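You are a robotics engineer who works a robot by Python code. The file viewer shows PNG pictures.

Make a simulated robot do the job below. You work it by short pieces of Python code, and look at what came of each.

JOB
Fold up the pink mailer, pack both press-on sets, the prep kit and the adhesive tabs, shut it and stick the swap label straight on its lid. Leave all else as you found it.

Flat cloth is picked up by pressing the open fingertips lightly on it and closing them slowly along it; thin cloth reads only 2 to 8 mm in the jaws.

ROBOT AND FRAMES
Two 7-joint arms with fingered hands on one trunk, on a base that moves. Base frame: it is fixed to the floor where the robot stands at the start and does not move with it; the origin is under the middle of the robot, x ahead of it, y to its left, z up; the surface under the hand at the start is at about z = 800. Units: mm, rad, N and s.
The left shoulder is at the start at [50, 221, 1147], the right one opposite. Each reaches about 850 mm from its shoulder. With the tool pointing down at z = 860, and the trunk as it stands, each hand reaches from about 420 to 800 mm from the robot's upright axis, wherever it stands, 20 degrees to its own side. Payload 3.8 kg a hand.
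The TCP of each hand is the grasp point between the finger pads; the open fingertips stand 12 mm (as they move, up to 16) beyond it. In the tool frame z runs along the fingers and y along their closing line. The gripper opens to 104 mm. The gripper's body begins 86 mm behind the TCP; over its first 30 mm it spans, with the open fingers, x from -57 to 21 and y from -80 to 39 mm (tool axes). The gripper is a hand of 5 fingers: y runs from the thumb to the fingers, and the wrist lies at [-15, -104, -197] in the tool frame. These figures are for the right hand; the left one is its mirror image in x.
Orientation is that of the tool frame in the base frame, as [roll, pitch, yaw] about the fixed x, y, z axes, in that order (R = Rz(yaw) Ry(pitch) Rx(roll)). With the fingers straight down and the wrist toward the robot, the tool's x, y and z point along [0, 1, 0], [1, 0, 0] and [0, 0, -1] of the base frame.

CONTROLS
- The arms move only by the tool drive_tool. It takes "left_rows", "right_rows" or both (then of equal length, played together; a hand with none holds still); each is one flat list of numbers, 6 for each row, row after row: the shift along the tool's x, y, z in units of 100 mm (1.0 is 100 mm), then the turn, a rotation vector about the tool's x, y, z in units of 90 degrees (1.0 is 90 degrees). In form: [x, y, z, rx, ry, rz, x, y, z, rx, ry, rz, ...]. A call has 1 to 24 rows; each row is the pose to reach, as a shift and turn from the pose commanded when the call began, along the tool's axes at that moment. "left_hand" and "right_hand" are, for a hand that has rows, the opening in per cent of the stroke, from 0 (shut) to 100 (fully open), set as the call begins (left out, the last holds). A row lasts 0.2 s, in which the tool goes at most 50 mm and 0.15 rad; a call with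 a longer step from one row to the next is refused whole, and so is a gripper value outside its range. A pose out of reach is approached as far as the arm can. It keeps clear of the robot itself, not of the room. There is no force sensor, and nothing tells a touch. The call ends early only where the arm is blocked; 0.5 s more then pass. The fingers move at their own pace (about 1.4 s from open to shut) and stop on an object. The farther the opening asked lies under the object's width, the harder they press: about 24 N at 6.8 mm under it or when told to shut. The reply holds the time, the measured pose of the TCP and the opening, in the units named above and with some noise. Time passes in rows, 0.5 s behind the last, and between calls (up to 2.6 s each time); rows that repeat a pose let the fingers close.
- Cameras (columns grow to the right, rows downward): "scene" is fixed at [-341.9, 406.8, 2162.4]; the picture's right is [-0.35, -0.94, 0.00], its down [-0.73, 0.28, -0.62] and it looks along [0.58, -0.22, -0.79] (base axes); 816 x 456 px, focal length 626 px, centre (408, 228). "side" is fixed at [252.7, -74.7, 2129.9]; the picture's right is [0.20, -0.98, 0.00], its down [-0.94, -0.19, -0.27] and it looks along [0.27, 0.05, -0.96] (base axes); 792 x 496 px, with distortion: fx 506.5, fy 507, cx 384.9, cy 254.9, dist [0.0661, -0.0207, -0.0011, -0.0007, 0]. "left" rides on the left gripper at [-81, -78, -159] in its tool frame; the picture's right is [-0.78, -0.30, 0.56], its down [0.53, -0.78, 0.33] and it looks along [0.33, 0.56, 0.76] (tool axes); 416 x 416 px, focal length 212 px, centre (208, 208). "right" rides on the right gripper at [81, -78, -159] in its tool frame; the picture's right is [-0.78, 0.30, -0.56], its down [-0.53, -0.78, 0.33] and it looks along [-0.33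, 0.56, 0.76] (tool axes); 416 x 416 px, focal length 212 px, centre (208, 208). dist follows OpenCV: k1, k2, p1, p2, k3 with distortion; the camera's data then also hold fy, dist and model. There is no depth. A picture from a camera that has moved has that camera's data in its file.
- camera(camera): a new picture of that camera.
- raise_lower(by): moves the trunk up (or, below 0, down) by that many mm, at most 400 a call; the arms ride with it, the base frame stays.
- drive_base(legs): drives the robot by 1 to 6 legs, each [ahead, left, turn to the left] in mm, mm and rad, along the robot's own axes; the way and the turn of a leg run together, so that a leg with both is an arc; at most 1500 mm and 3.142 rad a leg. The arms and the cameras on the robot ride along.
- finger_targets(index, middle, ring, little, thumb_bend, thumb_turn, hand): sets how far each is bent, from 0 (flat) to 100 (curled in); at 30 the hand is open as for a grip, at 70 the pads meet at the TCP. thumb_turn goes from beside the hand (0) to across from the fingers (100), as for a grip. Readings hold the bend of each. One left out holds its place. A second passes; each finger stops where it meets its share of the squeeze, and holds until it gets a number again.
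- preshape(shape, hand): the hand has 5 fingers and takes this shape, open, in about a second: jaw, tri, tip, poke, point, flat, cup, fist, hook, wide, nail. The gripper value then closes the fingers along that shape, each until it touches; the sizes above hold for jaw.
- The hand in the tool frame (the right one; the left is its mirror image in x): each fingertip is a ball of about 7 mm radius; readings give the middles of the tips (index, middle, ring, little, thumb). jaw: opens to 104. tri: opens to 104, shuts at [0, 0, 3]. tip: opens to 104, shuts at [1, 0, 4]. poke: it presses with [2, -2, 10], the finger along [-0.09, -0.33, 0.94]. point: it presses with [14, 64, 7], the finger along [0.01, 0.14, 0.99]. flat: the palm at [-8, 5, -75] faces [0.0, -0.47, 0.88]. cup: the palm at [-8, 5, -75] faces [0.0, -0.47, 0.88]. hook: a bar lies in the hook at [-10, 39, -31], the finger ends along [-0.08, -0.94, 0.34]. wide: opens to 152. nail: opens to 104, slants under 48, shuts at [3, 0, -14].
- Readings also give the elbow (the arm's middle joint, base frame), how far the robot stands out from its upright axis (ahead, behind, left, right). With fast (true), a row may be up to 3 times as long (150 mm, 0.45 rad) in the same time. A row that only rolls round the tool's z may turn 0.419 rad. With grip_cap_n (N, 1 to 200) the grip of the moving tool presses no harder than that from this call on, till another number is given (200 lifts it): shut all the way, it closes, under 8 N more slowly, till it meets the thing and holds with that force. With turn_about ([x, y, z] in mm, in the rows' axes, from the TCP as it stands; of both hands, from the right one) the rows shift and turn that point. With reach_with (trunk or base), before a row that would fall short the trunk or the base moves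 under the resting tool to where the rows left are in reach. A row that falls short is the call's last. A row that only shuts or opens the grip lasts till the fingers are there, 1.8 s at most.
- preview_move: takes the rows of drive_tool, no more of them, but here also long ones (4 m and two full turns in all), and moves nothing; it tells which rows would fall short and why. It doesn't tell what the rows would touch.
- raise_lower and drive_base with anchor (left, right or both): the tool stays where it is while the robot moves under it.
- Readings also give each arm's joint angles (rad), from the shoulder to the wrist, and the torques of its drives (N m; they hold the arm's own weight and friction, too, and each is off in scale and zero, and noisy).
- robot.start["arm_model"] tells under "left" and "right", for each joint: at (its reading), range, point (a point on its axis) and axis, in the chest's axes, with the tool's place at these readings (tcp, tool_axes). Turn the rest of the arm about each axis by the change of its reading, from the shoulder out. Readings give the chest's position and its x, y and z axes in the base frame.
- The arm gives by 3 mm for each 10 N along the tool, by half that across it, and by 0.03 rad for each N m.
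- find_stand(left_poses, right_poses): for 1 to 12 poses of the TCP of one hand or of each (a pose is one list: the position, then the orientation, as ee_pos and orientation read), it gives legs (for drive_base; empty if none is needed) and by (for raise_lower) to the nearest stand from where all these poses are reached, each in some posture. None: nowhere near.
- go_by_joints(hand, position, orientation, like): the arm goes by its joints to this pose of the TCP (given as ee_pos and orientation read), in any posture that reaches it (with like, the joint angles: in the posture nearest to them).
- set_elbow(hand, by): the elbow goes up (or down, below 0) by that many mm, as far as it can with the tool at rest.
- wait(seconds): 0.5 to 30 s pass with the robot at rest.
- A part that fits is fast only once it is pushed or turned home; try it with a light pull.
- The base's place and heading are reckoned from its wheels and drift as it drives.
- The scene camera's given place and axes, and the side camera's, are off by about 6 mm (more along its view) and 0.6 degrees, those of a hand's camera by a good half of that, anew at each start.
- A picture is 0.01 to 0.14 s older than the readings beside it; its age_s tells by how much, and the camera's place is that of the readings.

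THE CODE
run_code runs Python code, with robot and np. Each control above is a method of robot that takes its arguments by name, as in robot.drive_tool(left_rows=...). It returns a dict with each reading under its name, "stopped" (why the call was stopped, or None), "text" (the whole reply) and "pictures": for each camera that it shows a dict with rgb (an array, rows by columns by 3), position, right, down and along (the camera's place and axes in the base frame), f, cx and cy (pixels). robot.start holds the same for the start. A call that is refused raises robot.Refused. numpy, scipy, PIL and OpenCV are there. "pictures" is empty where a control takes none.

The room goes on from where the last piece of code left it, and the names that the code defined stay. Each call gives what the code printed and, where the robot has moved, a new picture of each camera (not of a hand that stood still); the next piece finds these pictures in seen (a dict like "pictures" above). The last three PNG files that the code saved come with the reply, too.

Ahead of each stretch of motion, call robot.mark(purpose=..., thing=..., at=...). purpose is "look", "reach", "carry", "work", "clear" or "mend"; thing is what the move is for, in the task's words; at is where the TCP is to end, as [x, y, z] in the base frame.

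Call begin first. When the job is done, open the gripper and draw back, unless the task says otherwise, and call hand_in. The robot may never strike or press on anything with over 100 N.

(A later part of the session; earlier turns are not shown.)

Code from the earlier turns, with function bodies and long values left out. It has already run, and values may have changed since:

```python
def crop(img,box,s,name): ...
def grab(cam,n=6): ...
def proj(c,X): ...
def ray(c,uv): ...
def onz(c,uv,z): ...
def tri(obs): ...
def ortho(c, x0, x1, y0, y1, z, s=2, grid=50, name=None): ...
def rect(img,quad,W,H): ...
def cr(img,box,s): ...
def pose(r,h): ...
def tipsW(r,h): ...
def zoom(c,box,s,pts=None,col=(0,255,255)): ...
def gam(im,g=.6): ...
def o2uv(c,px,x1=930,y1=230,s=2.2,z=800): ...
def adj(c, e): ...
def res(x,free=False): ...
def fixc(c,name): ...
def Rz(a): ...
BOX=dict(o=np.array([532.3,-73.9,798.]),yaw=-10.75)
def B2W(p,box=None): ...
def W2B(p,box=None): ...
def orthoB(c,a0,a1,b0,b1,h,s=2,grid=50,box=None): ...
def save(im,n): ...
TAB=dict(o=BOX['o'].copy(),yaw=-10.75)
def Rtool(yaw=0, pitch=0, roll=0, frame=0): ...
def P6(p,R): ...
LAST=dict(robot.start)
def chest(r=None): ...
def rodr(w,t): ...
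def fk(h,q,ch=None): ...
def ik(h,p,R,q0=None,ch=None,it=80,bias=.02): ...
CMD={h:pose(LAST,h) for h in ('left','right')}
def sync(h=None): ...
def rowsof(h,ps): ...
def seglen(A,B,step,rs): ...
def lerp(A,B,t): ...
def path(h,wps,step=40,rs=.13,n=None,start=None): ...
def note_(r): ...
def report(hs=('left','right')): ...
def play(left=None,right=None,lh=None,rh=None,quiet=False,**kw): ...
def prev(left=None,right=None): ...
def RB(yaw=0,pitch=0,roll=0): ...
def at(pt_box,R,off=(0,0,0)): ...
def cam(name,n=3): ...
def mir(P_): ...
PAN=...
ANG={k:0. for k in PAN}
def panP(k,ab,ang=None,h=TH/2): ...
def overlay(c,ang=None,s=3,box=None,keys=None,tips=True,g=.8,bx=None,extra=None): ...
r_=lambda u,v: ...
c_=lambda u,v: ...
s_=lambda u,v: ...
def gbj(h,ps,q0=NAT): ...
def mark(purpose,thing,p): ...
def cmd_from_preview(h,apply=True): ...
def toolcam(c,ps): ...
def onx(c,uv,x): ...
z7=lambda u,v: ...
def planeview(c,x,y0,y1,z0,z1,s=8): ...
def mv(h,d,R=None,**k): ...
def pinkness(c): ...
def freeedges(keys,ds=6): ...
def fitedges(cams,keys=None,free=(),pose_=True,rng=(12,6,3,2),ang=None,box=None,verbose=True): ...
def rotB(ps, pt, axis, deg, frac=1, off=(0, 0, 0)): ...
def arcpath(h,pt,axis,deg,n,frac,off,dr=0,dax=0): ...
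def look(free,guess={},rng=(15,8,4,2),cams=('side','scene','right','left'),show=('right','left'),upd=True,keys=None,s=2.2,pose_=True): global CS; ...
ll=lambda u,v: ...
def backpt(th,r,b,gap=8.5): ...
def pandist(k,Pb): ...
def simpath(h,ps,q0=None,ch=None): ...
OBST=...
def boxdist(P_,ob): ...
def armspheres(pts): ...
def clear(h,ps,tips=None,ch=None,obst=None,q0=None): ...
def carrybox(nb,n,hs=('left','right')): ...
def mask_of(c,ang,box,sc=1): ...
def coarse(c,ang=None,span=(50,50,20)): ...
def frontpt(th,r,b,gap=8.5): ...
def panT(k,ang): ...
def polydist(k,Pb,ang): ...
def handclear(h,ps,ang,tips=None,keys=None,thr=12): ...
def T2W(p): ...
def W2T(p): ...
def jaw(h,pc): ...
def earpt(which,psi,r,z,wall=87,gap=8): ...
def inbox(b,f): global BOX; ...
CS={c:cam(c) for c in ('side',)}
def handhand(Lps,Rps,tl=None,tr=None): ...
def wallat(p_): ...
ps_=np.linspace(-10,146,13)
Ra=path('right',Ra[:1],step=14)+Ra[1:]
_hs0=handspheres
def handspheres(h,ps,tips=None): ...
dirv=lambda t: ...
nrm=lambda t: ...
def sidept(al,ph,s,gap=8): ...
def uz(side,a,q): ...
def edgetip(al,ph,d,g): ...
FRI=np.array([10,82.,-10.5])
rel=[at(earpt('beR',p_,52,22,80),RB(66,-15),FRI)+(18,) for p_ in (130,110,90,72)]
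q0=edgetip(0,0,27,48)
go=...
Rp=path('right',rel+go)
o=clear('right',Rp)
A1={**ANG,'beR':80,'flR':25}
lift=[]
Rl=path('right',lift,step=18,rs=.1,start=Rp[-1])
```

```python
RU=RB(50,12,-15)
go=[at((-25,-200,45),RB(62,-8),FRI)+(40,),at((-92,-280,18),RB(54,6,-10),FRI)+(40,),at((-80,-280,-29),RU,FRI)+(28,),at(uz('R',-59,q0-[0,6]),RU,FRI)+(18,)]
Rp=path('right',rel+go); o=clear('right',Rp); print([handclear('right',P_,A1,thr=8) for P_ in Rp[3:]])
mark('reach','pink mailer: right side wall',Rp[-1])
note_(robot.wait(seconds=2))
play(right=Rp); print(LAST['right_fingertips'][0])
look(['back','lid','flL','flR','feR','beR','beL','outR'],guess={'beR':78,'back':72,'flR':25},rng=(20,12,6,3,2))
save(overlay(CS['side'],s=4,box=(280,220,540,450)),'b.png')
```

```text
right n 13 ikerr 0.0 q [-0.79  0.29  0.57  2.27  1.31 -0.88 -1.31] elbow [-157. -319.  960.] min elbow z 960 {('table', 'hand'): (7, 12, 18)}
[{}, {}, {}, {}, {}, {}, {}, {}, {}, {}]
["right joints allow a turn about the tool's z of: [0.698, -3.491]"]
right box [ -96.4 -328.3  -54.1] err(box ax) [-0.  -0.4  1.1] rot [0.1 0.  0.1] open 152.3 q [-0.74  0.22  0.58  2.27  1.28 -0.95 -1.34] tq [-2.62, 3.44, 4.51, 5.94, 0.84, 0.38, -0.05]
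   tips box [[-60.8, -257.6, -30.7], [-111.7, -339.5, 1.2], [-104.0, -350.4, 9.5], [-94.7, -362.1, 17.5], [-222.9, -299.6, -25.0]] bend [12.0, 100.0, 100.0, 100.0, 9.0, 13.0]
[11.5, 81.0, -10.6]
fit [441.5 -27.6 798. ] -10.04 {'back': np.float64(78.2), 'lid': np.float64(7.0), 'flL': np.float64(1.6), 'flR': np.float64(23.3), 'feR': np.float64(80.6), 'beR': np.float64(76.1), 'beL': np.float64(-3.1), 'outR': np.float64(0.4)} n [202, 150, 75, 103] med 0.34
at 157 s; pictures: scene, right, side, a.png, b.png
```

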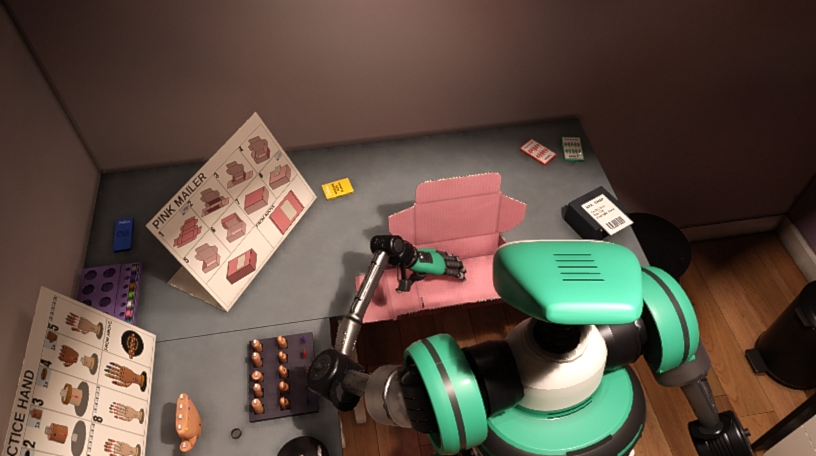

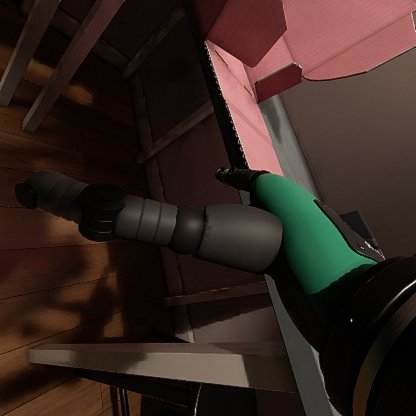

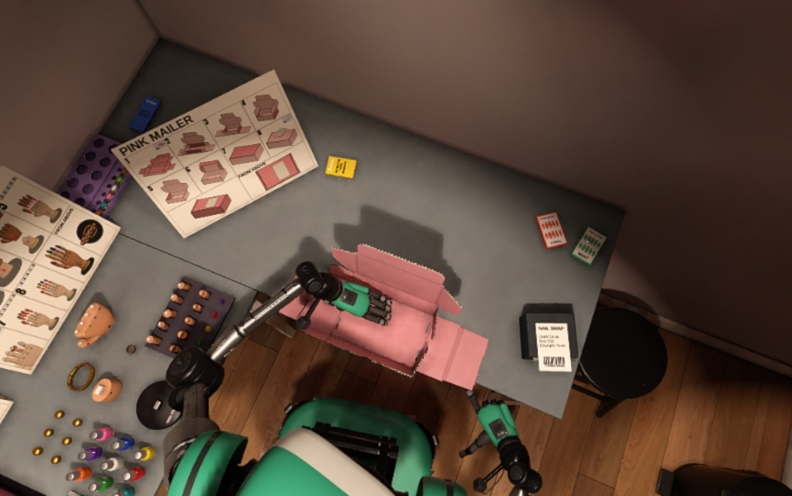

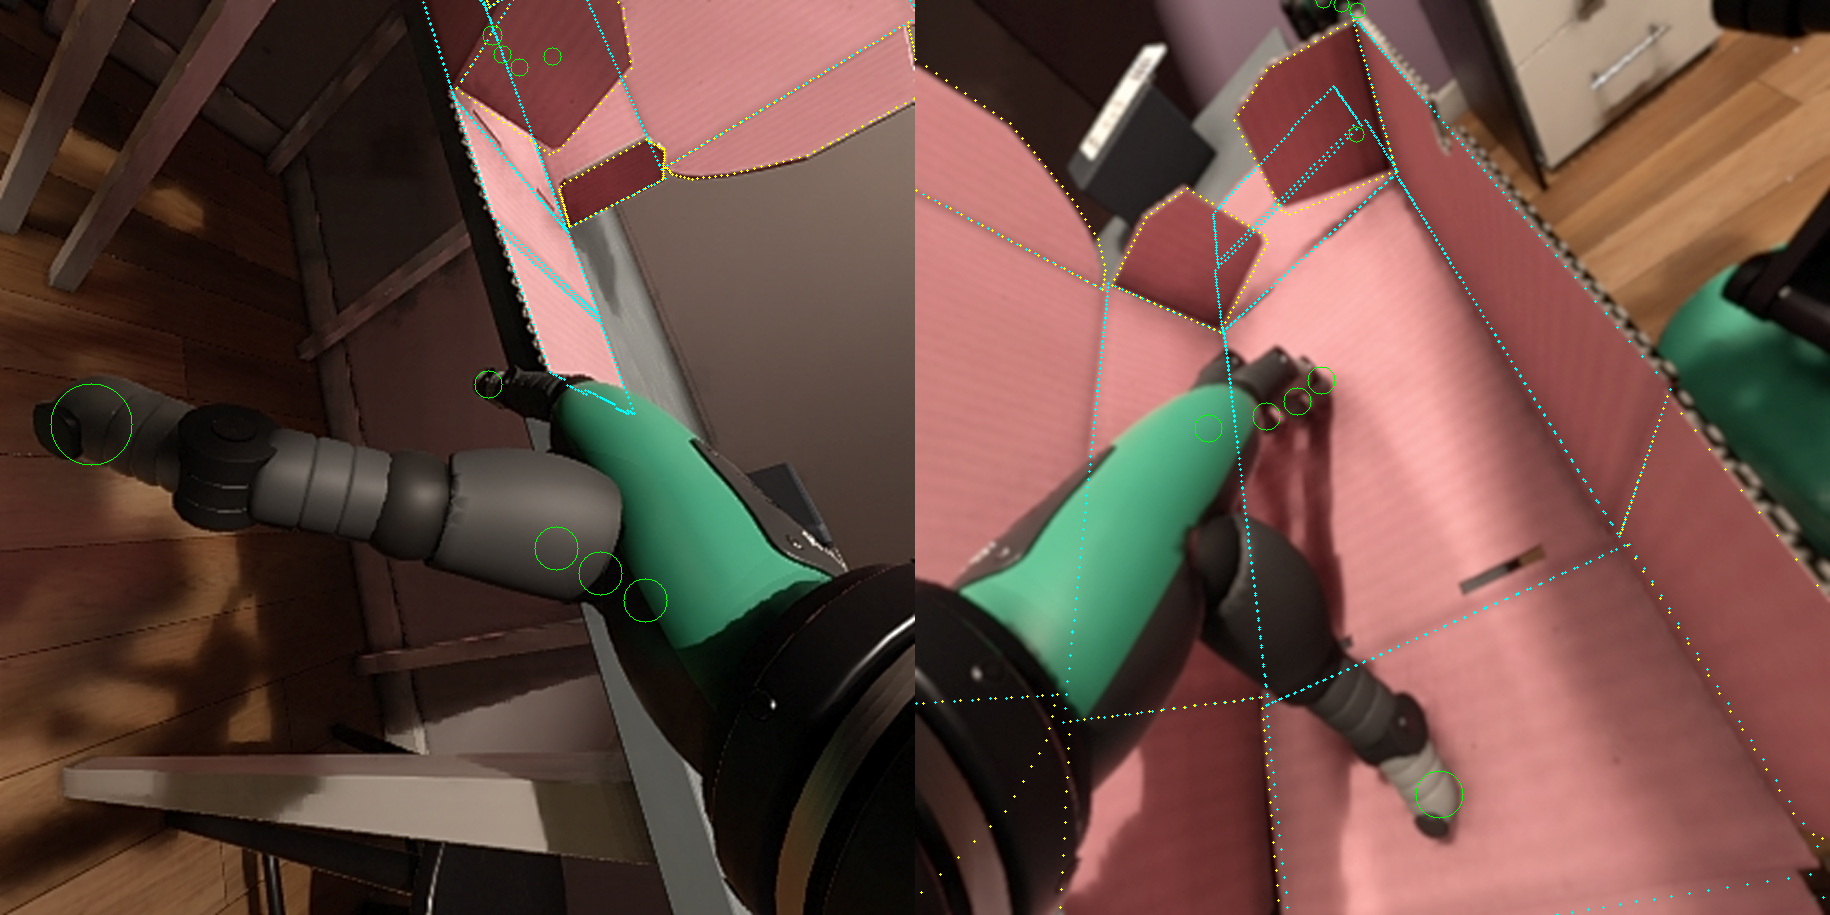

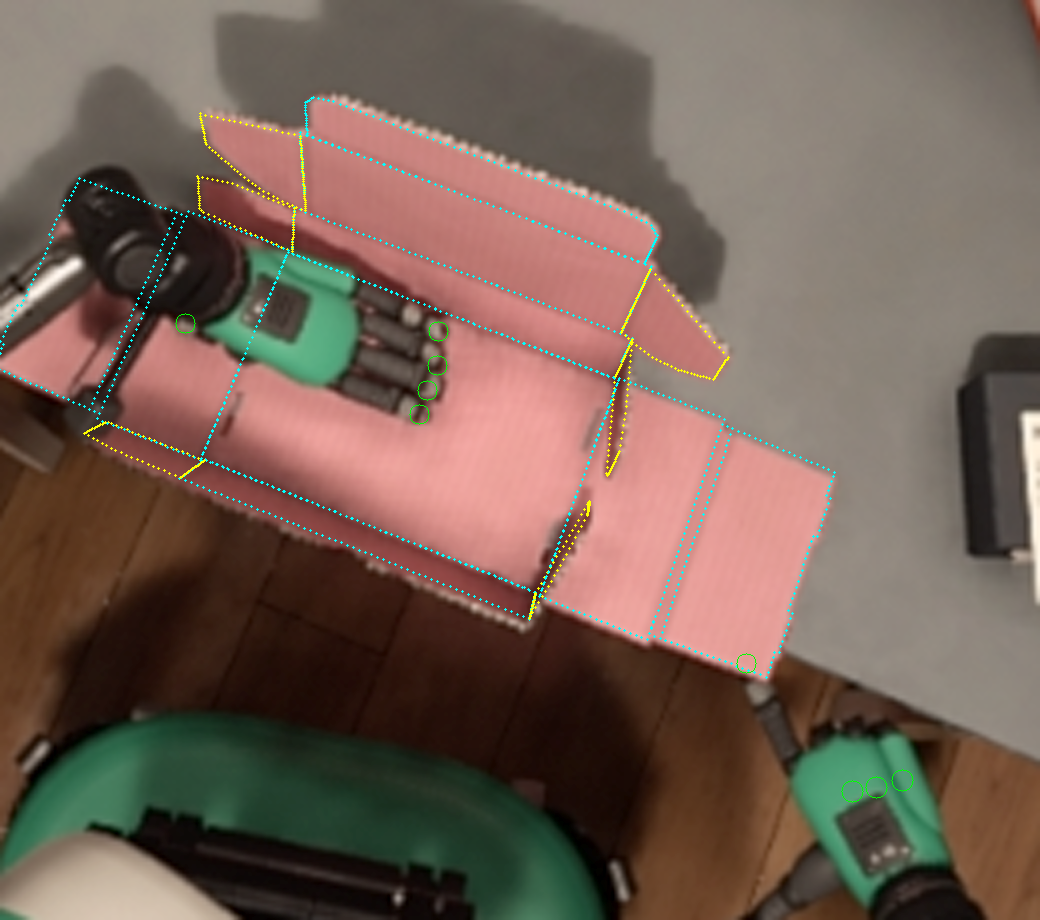

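```python
print(panP('flR',PAN['flR'][3]).round(1))
for cams in (['side','scene'],['side','right'],['side','scene','right'],['side','scene','right','left']):
    nb,na=fitedges([CS[c] for c in cams],free=['back','lid','flL','flR','feR','beR','beL'],rng=(4,3,2)); print(panP('flR',PAN['flR'][3],na)[3:6].round(1).tolist())
save(overlay(CS['side'],s=10,box=(410,280,500,370),keys=['flR','outR','inR']),'a.png')
save(overlay(CS['scene'],s=10,box=(460,170,550,260),keys=['flR','lid']),'b.png')
```

```text
[[  89.3 -107.5   74.6]
 [  84.5 -119.    76.5]
 [  78.8 -133.7   85. ]
 [  74.3 -147.4  102.4]
 [  69.2 -166.3  138. ]
 [  73.5 -166.3  189.8]
 [ 100.6 -107.5  209.6]]
fit [437.9 -28.1 798. ] -9.79 {'back': np.float64(77.8), 'lid': np.float64(6.6), 'flL': np.float64(-1.3), 'flR': np.float64(22.9), 'feR': np.float64(80.0), 'beR': np.float64(78.7), 'beL': np.float64(-6.3)} n [248, 157] med 0.27
[[75.6, -147.6, 102.5], [71.1, -166.5, 138.1], [76.2, -166.5, 189.9]]
fit [437.8 -28.2 798. ] -9.64 {'back': np.float64(77.4), 'lid': np.float64(7.1), 'flL': np.float64(-1.7), 'flR': np.float64(24.0), 'feR': np.float64(80.5), 'beR': np.float64(75.6), 'beL': np.float64(-6.5)} n [241, 74] med 0.29
[[75.3, -147.2, 102.5], [70.3, -166.0, 138.1], [75.3, -166.0, 189.9]]
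fit [438.1 -27.8 798. ] -9.79 {'back': np.float64(77.6), 'lid': np.float64(6.9), 'flL': np.float64(-1.1), 'flR': np.float64(23.4), 'feR': np.float64(79.9), 'beR': np.float64(75.2), 'beL': np.float64(-6.1)} n [239, 156, 74] med 0.29
[[75.4, -147.4, 102.5], [70.7, -166.2, 138.1], [75.6, -166.2, 189.9]]
fit [441.5 -27.6 798. ] -10.03 {'back': np.float64(78.2), 'lid': np.float64(7.0), 'flL': np.float64(1.5), 'flR': np.float64(23.4), 'feR': np.float64(80.7), 'beR': np.float64(76.1), 'beL': np.float64(-3.2)} n [200, 150, 75, 102] med 0.33
[[74.3, -147.4, 102.5], [69.2, -166.3, 138.0], [73.5, -166.3, 189.8]]
at 157 s; pictures: a.png, b.png
```

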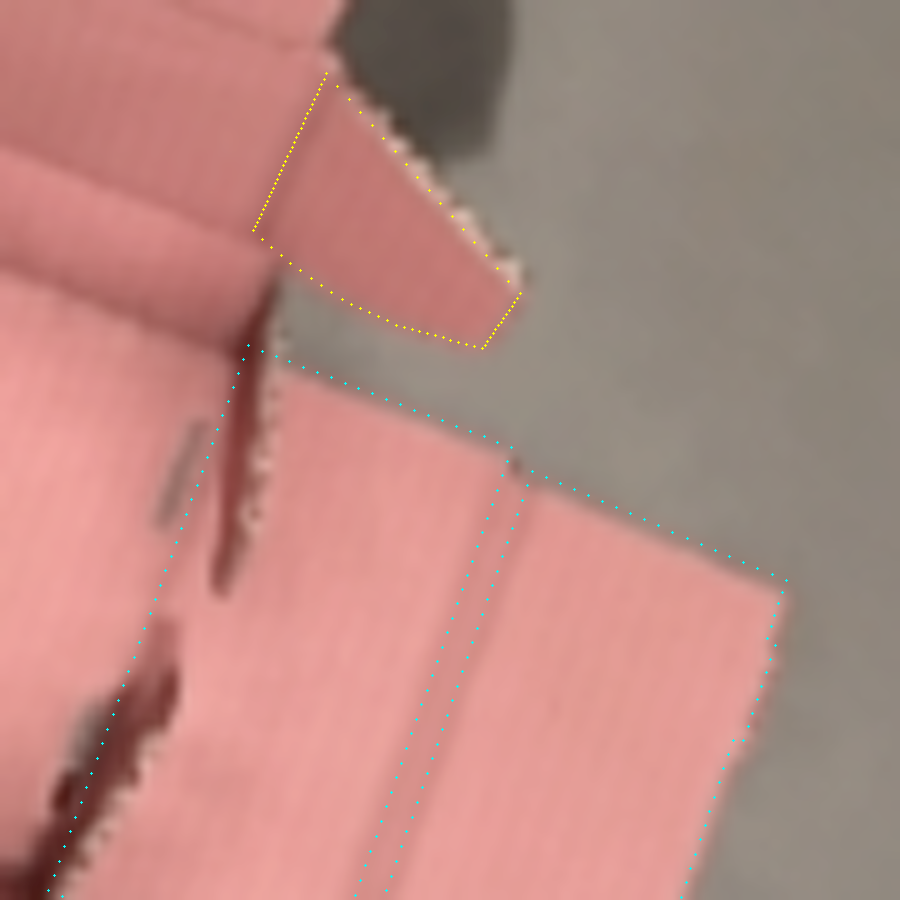

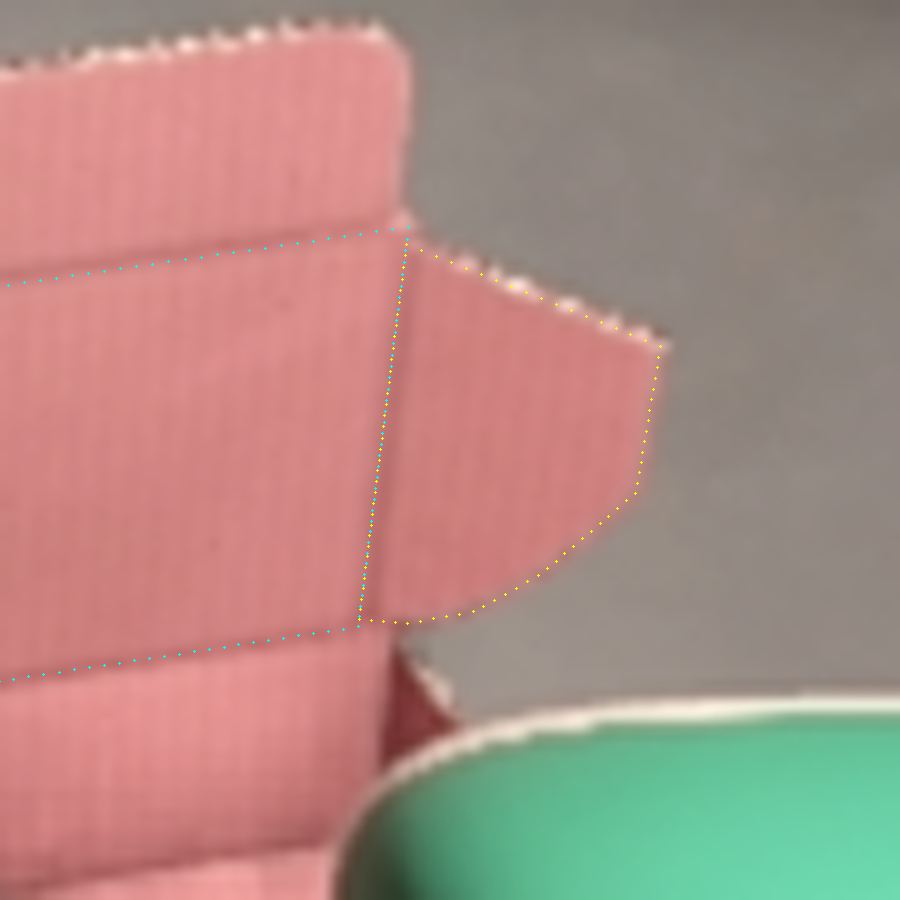

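```python
BOX.update(o=np.array([438.3,-27.9,798.]),yaw=-9.85); ANG.update(back=77.6,lid=6.9,flR=23.4,feR=80,beR=76,outR=0,flL=-1,beL=-6)
FRI=np.array([11,81.,-10.6])
lift=[]
for al,ph,a_,yw,pit,rl in [(0,0,-57,50,12,-15),(8,0,-57,52,12,-15),(18,1,-54,58,12,-12),(30,8,-51,68,12,-8),(42,18,-49,78,12,-4),(50,28,-48,86,13,0)]:
    q=edgetip(al,ph,29,46)+[1,3] if al+ph<46 else sidept(al,ph,49)
    lift.append(at(uz('R',a_,q),RB(yw,pit,rl),FRI))
Rl=path('right',lift,step=16,rs=.1); print(len(Rl)); clear('right',Rl)
mark('work','pink mailer: raise the right side wall',Rl[-1])
play(right=Rl); print(LAST['right_fingertips'][0])
look(['back','lid','flR','feR','beR','outR','spR','inR'],guess={'outR':48,'spR':15,'inR':15},rng=(20,12,6,3,2),cams=('side','scene','right','left'),pose_=False)
save(overlay(CS['side'],s=4,box=(280,220,540,450)),'b.png')
```

```text
11
right n 11 ikerr 0.0 q [-0.23  0.9   0.42  2.09  1.79 -1.44 -1.1 ] elbow [  11. -457.  977.] min elbow z 948 {('table', 'hand'): (3, 0, 18)}
["right joints allow a turn about the tool's z of: [1.047, -2.443]"]
right box [ -44.3 -262.4   82.1] err(box ax) [-1.9  1.5  0.8] rot [-0.3 -0.1  0.2] open 152.1 q [-0.24  0.9   0.43  2.1   1.78 -1.44 -1.09] tq [4.26, 8.59, 6.89, 3.89, 1.2, 0.32, -0.1]
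   tips box [[-50.5, -185.1, 108.6], [-35.9, -282.1, 136.6], [-21.6, -286.5, 141.3], [-5.6, -290.6, 145.2], [-152.2, -315.3, 138.9]] bend [13.0, 100.0, 100.0, 100.0, 9.0, 13.0]
[11.2, 80.7, -9.0]
fit [438.3 -27.9 798. ] -9.85 {'back': np.float64(75.4), 'lid': np.float64(8.0), 'flR': np.float64(23.6), 'feR': np.float64(83.1), 'beR': np.float64(87.9), 'outR': np.float64(66.3), 'spR': np.float64(-5.7), 'inR': np.float64(1.4)} n [228, 171, 124, 67] med 0.37
at 160 s; pictures: scene, right, side, a.png, b.png
```

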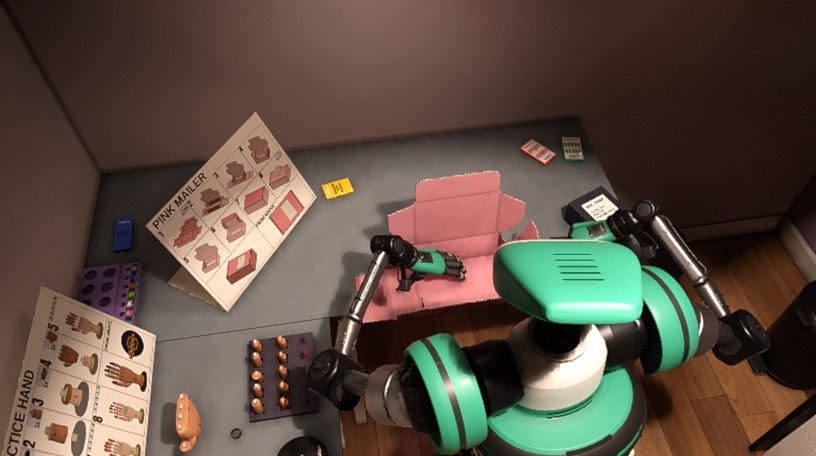

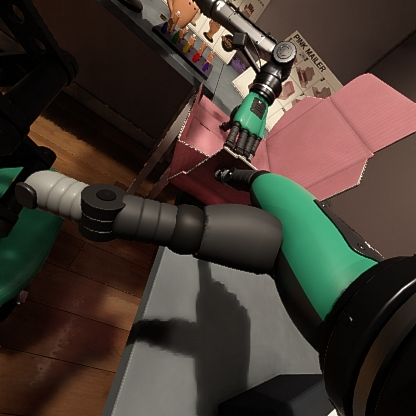

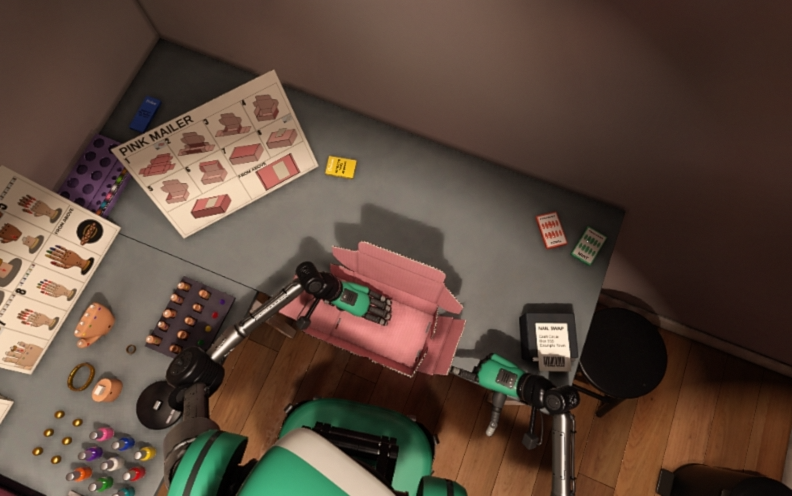

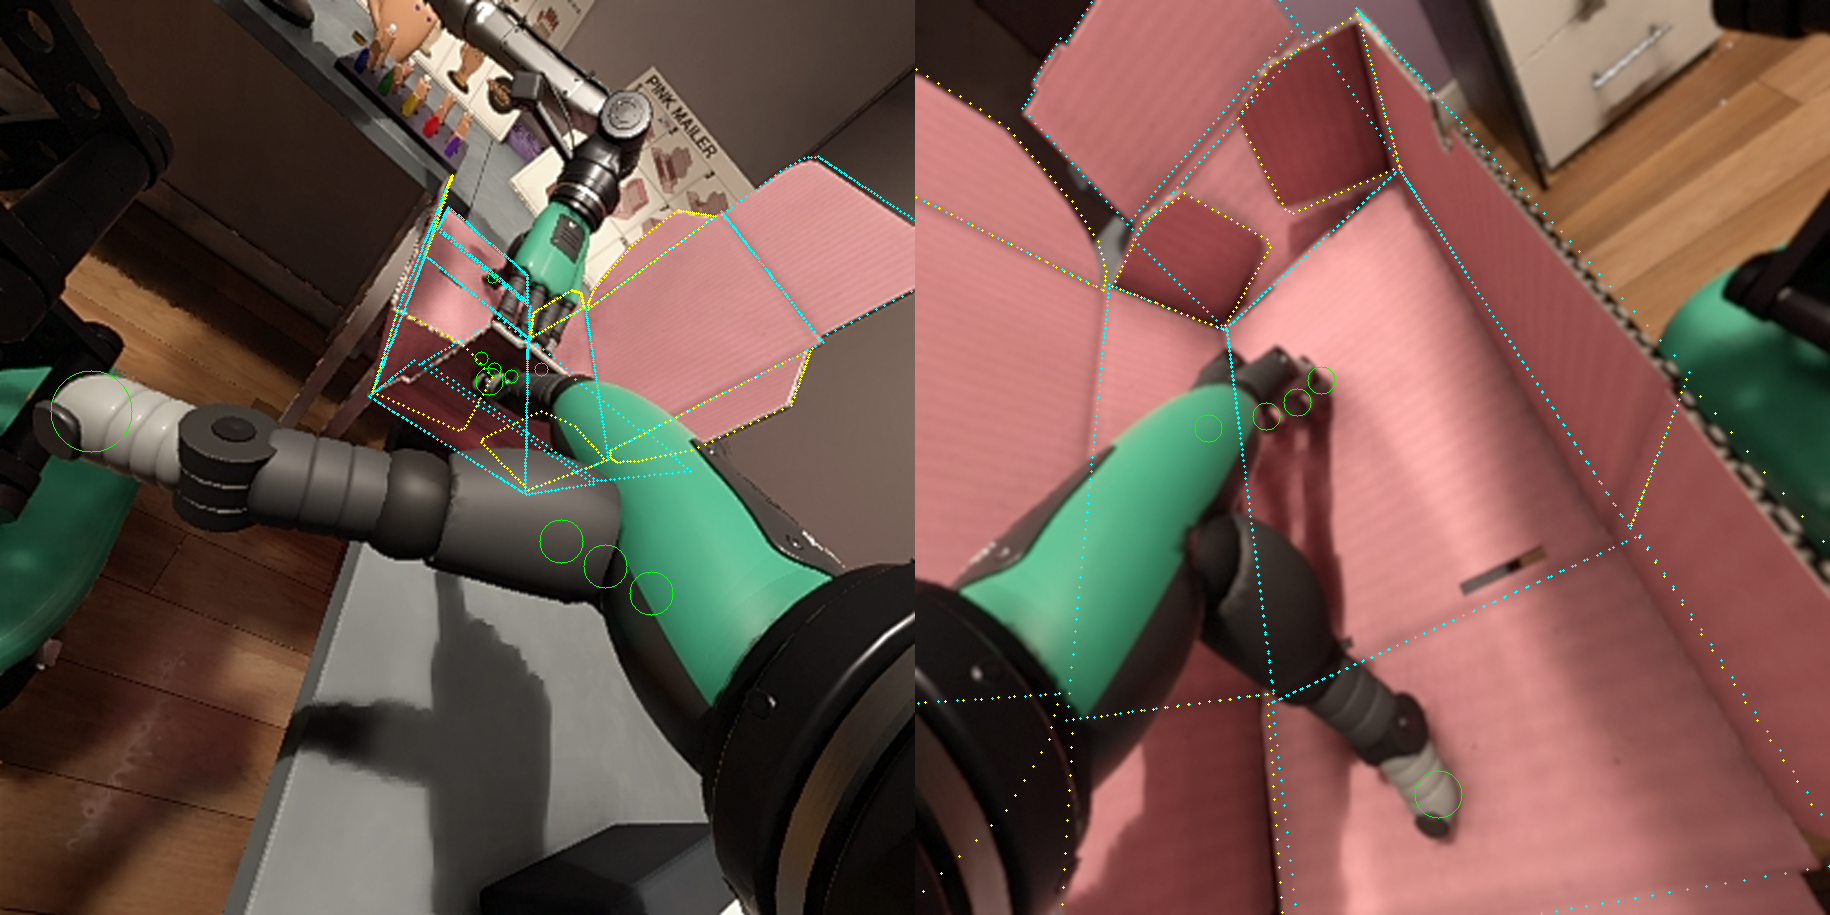

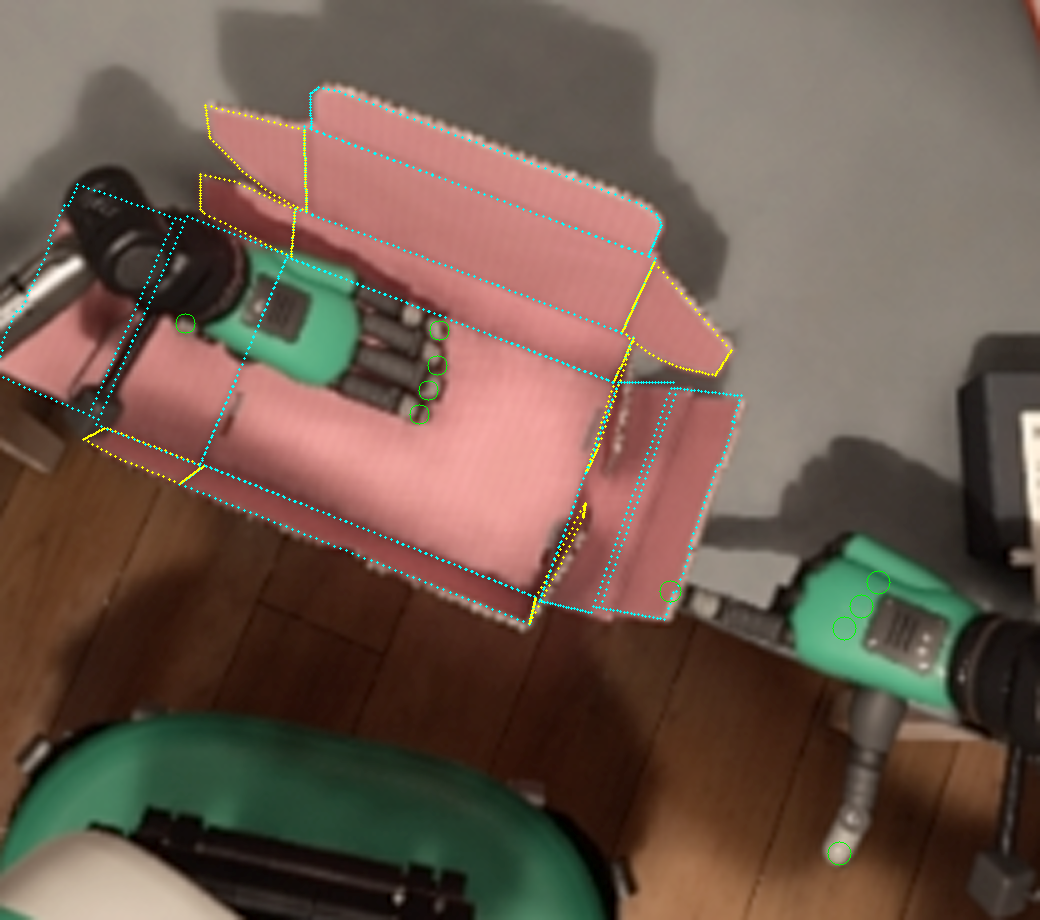

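```python
mark('work','pink mailer: roll the right side wall over',CMD['right'])
note_(robot.preshape(shape='wide',hand='right')); print(LAST['right_fingertips'],LAST['right_bend'])
note_(robot.finger_targets(thumb_bend=78,hand='right')); print(LAST['right_fingertips'],LAST['right_bend'])
```

```text
[[5.8, 84.6, -15.0], [-11.2, 79.1, -11.7], [-28.2, 73.1, -10.5], [-44.6, 68.0, -27.8], [2.7, -85.0, -15.2]] [13.0, 19.0, 21.0, 17.0, 0.0, 82.0]
[[5.6, 82.6, -14.5], [-10.5, 83.9, -14.1], [-26.2, 82.8, -17.0], [-44.8, 76.8, -35.9], [-4.9, -5.6, 3.3]] [14.0, 15.0, 13.0, 0.0, 84.0, 100.0]
at 162 s; pictures: scene, right, side
```

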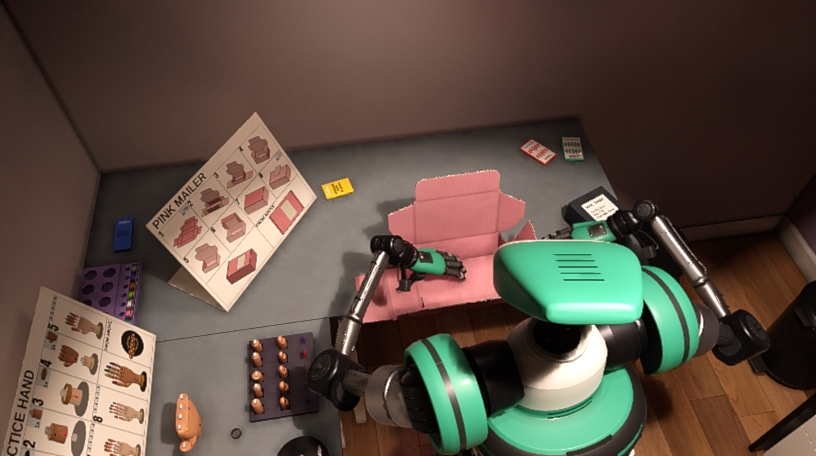

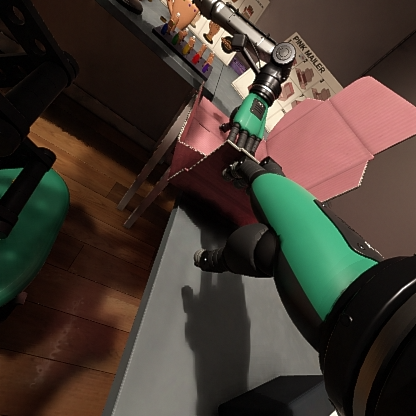

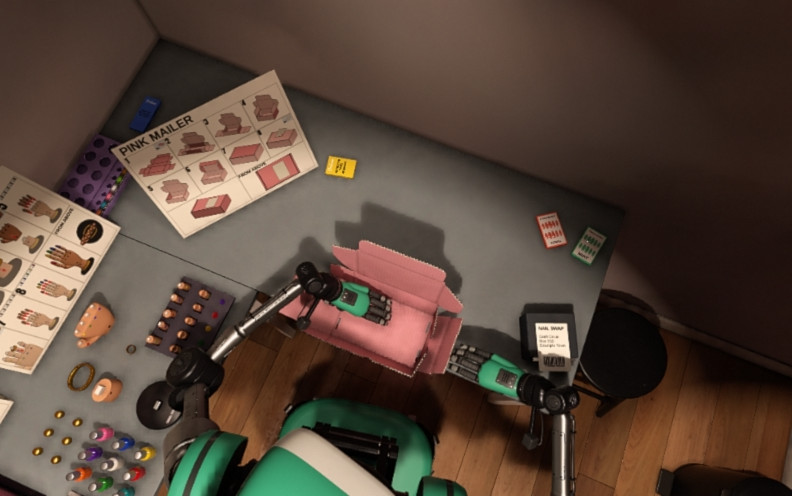

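```python
TIPS=np.array(LAST['right_fingertips']); FM=TIPS[1]
look(['back','lid','flR','feR','beR','outR','inR'],guess={'outR':55,'spR':9,'inR':9,'beR':78},rng=(8,5,3,2),pose_=False)
report(['right'])
roll=[]
for al,ph,s_,pit,a_ in [(61,34,52,16,-28),(69,52,54,22,-26),(77,70,56,26,-24),(84,86,58,25,-22),(88,100,59,21,-20)]:
    P_=at(uz('R',a_,sidept(al,ph,s_)),RB(89,pit),FM); roll.append(P_)
    tb=W2B(P_[0]+TIPS@P_[1].T); print(al,ph,'F',(tb[1]+[0,118.5,0]).round(0),'T',(tb[4]+[0,118.5,0]).round(0),handclear('right',P_,{**ANG,'outR':al,'spR':ph/2,'inR':ph/2},thr=25))
Rr=path('right',roll,step=14,rs=.08); print(len(Rr)); clear('right',Rr); print(handhand([CMD['left']],Rr))
```

```text
fit [438.3 -27.9 798. ] -9.85 {'back': np.float64(74.1), 'lid': np.float64(9.1), 'flR': np.float64(23.6), 'feR': np.float64(84.2), 'beR': np.float64(88.3), 'outR': np.float64(68.2), 'inR': np.float64(-10.6)} n [214, 168, 168, 69] med 0.37
right box [ -43.7 -263.6   81.5] err(box ax) [-1.3  0.4  0.2] rot [-0.1 -0.2  0.1] open 76.4 q [-0.24  0.89  0.43  2.1   1.78 -1.44 -1.1 ] tq [4.36, 8.43, 7.05, 3.83, 1.15, 0.49, -0.08]
   tips box [[-44.1, -186.1, 114.2], [-27.9, -185.9, 114.1], [-12.4, -188.7, 116.8], [5.4, -200.0, 133.9], [-39.1, -268.6, 77.0]] bend [14.0, 15.0, 13.0, 0.0, 84.0, 100.0]
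61 34 F [-28. -41. 125.] T [ -35. -122.   83.] {'inR': (-1.0, 23)}
69 52 F [-26.  -5. 127.] T [-33. -81.  77.] {'inR': (-0.9, 23)}
77 70 F [-24.  29. 116.] T [-31. -44.  61.] {'outR': (20.3, 38), 'spR': (20.6, 38), 'inR': (-0.9, 23)}
84 86 F [-22.  52.  98.] T [-29. -21.  44.] {'feR': (9.6, 38), 'outR': (7.8, 38), 'spR': (21.6, 39), 'inR': (-0.9, 23)}
88 100 F [-20.  62.  79.] T [-27. -15.  31.] {'base': (24.3, 38), 'feR': (3.5, 38), 'beR': (24.2, 36), 'outR': (5.0, 38), 'spR': (15.9, 31), 'inR': (-1.1, 18)}
11
right n 11 ikerr 0.0 q [ 0.05  0.77 -0.08  2.05  1.63 -1.21 -1.06] elbow [  59. -423.  935.] min elbow z 934 {('table', 'hand'): (23, 10, 38)}
76
at 162 s; pictures: a.png
```

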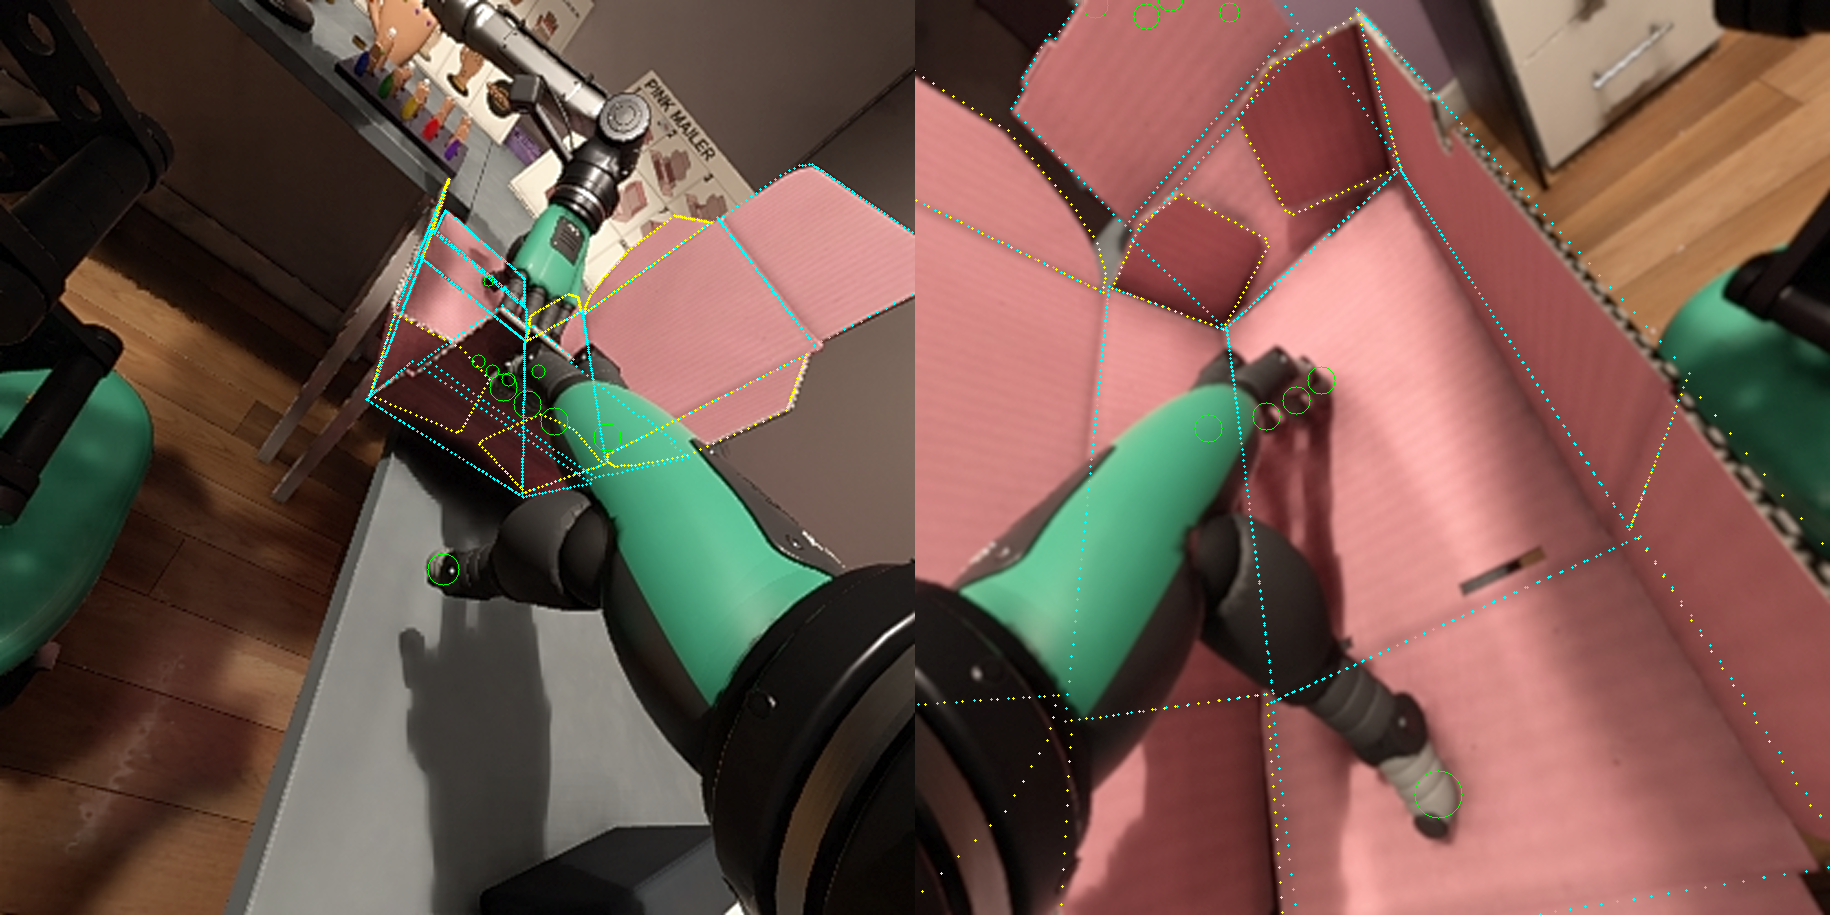

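```python
note_(robot.finger_targets(thumb_bend=100,hand='right')); print(LAST['right_fingertips'],LAST['right_bend'])
c=cam('right'); save(zoom(c,(150,140,330,320),5,tipsW(LAST,'right')),'a.png')
```

```text
[[5.6, 82.6, -14.5], [-10.5, 83.9, -14.1], [-26.2, 82.8, -17.0], [-47.0, 77.5, -38.0], [5.1, 28.6, -15.5]] [14.0, 15.0, 13.0, 0.0, 100.0, 84.0]
at 164 s; pictures: scene, right, side, a.png
```

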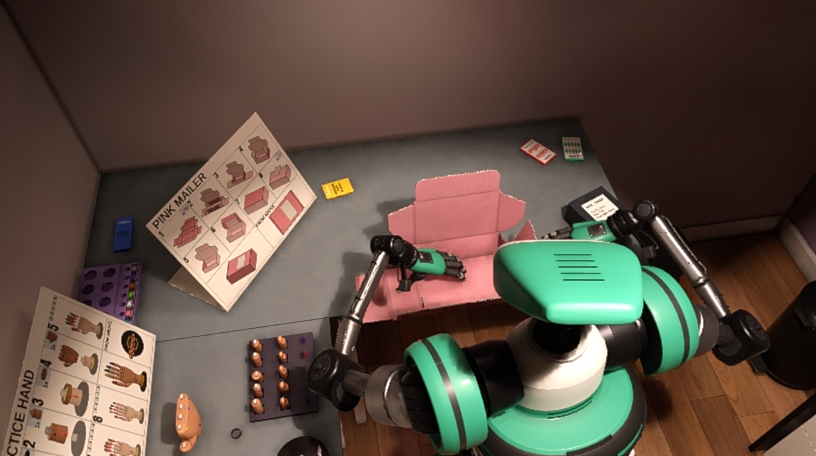

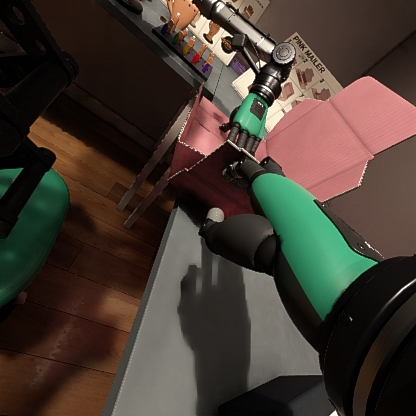

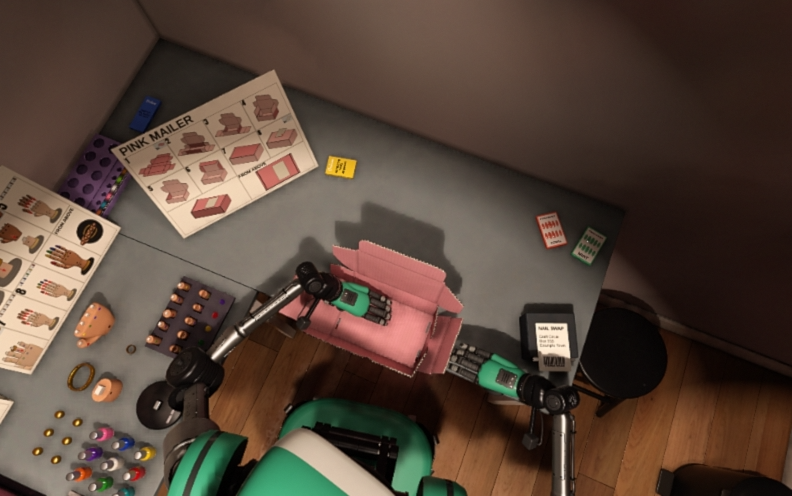

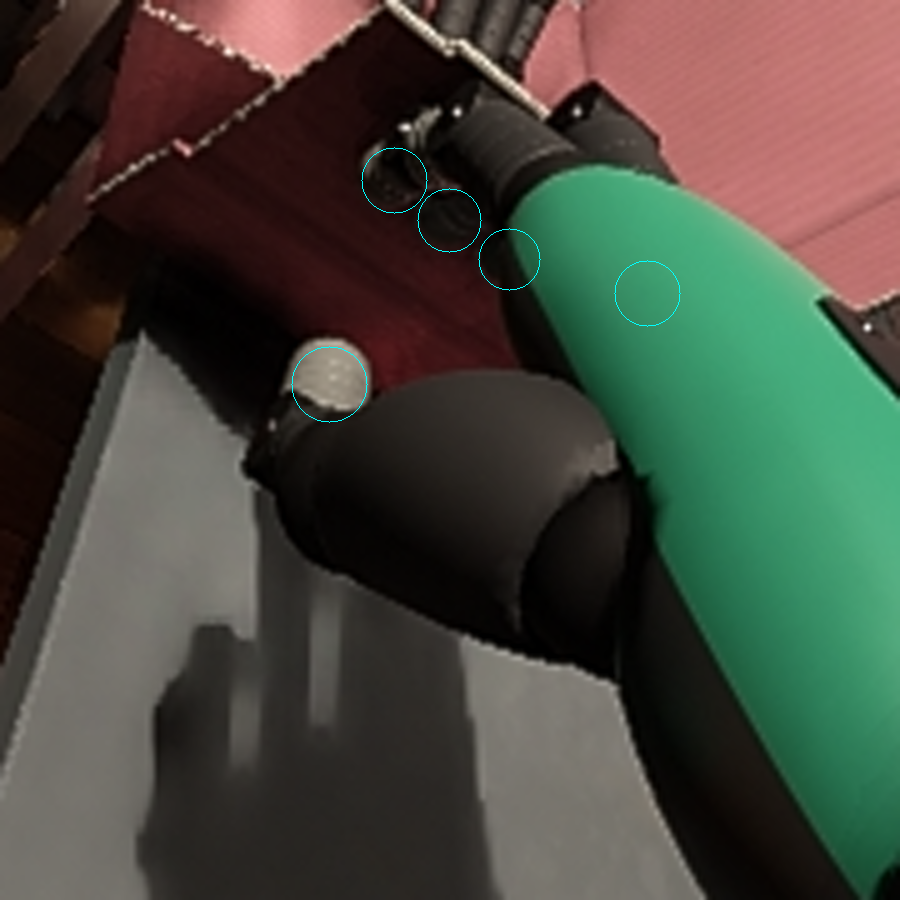

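```python
note_(robot.finger_targets(thumb_bend=88,hand='right')); print(LAST['right_fingertips'],LAST['right_bend'])
TIPS=np.array(LAST['right_fingertips']); FM=TIPS[1]
def mkroll(side,h,TIPS,spec,yaw,gap=9):
    out=[]
    for al,ph,s_,pit,a_ in spec:
        P_=at(uz(side,a_,sidept(al,ph,s_,gap)),RB(yaw,pit),TIPS[1]); out.append(P_)
        tb=W2B(P_[0]+TIPS@P_[1].T); tb[:,1]=118.5-np.abs(tb[:,1]); print(al,ph,'F',tb[1].round(0),'T',tb[4].round(0),handclear(h,P_,{**ANG,'out'+side:al,'sp'+side:ph/2,'in'+side:ph/2},TIPS,thr=25))
    return out
roll=mkroll('R','right',TIPS,[(62,32,50,17,-28),(70,50,50,24,-26),(78,68,51,29,-24),(85,85,52,27,-22),(88,100,53,21,-20)],89)
```

```text
[[5.6, 82.6, -14.5], [-10.5, 83.9, -14.1], [-26.2, 82.8, -17.0], [-47.1, 77.2, -36.5], [-6.2, 15.1, -7.7]] [14.0, 15.0, 13.0, 0.0, 92.0, 95.0]
62 32 F [-28. -41. 123.] T [ -33. -105.   97.] {'inR': (0.0, 23)}
70 50 F [-26.  -7. 125.] T [-31. -67.  91.] {'inR': (0.1, 23)}
78 68 F [-24.  25. 115.] T [-29. -32.  76.] {'feR': (19.8, 38), 'outR': (8.5, 38), 'spR': (8.5, 38), 'inR': (0.1, 23)}
85 85 F [-22.  48.  98.] T [-27. -11.  61.] {'feR': (-1.5, 38), 'outR': (-3.5, 38), 'spR': (5.0, 38), 'inR': (0.1, 18)}
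88 100 F [-20.  56.  81.] T [-25.  -5.  50.] {'feR': (-6.7, 38), 'outR': (-5.2, 38), 'spR': (13.2, 39), 'inR': (-0.1, 18)}
at 165 s; pictures: scene, right, side
```

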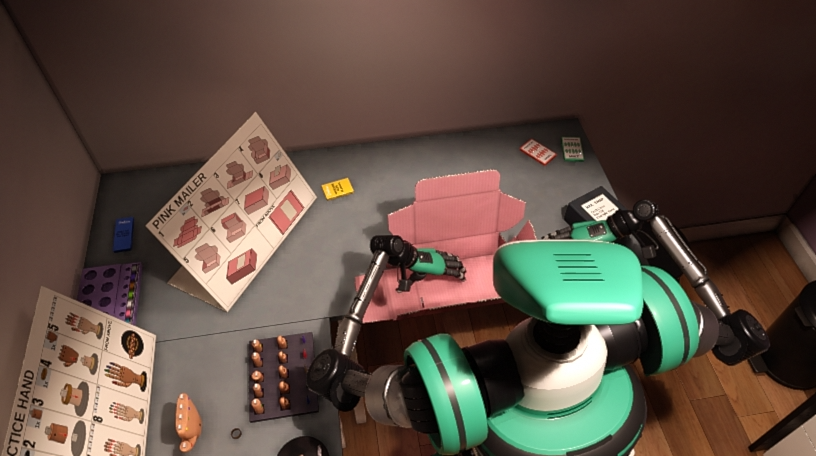

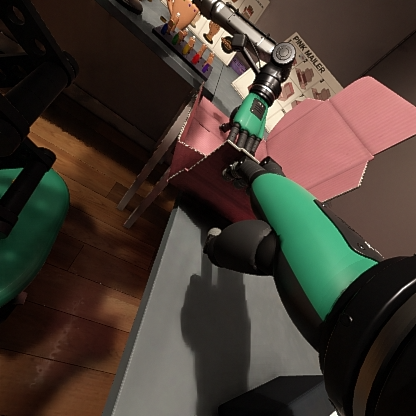

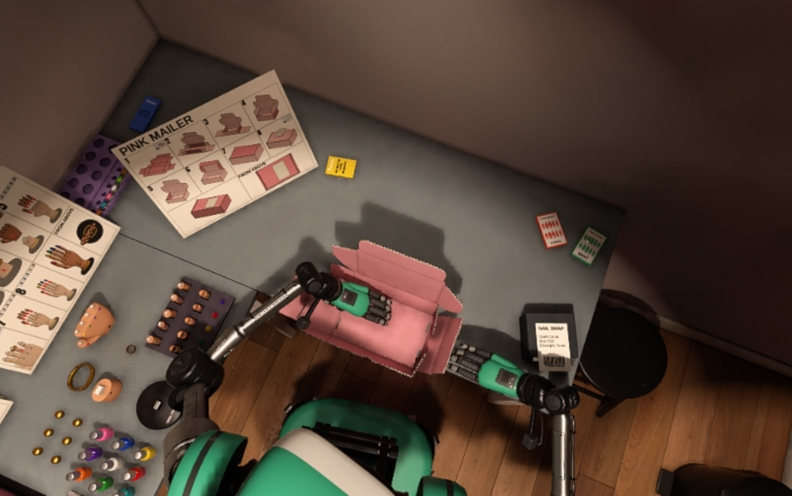

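```python
roll=mkroll('R','right',TIPS,[(62,32,50,21,-28),(70,50,49,30,-26),(78,66,48,38,-24)],89)
Rr=path('right',roll,step=14,rs=.08); print(len(Rr)); clear('right',Rr)
mark('work','pink mailer: roll the right side wall over',Rr[-1])
play(right=Rr); TIPS=np.array(LAST['right_fingertips']); print(TIPS)
ANG.update(outR=76,spR=33,inR=33,feR=88,beR=88)
CS={c:cam(c) for c in ('side','scene','right','left')}
save(np.hstack([overlay(CS[c],s=2.2) for c in ('right','left')]),'a.png')
save(overlay(CS['side'],s=4,box=(280,220,540,450)),'b.png')
```

```text
62 32 F [-28. -41. 123.] T [ -33. -103.   93.] {'inR': (0.0, 23)}
70 50 F [-26.  -8. 124.] T [-31. -64.  84.] {'inR': (0.1, 23)}
78 66 F [-24.  21. 115.] T [-29. -29.  68.] {'feR': (17.0, 38), 'outR': (5.9, 38), 'spR': (6.1, 38), 'inR': (0.1, 23)}
9
right n 9 ikerr 0.0 q [-0.08  0.64  0.13  1.94  1.92 -1.32 -1.34] elbow [  26. -398.  915.] min elbow z 915 {}
["right joints allow a turn about the tool's z of: [1.745, -2.269]"]
right box [ -35.4 -154.6   54.2] err(box ax) [0.1 0.3 2. ] rot [ 0.3 -0.3 -0.1] open 53.5 q [-0.09  0.62  0.14  1.94  1.91 -1.33 -1.34] tq [4.98, 5.51, 4.61, 5.41, 0.92, 0.52, -0.01]
   tips box [[-40.1, -98.8, 116.8], [-24.1, -97.3, 118.9], [-8.4, -100.8, 119.0], [12.2, -117.7, 130.9], [-29.9, -147.0, 70.2]] bend [14.0, 14.0, 13.0, 0.0, 94.0, 95.0]
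[[  5.6  82.6 -14.5]
 [-10.4  85.3 -15. ]
 [-26.2  82.8 -17. ]
 [-47.1  77.2 -36.5]
 [ -5.4  16.   -7.7]]
at 167 s; pictures: scene, right, side, a.png, b.png
```

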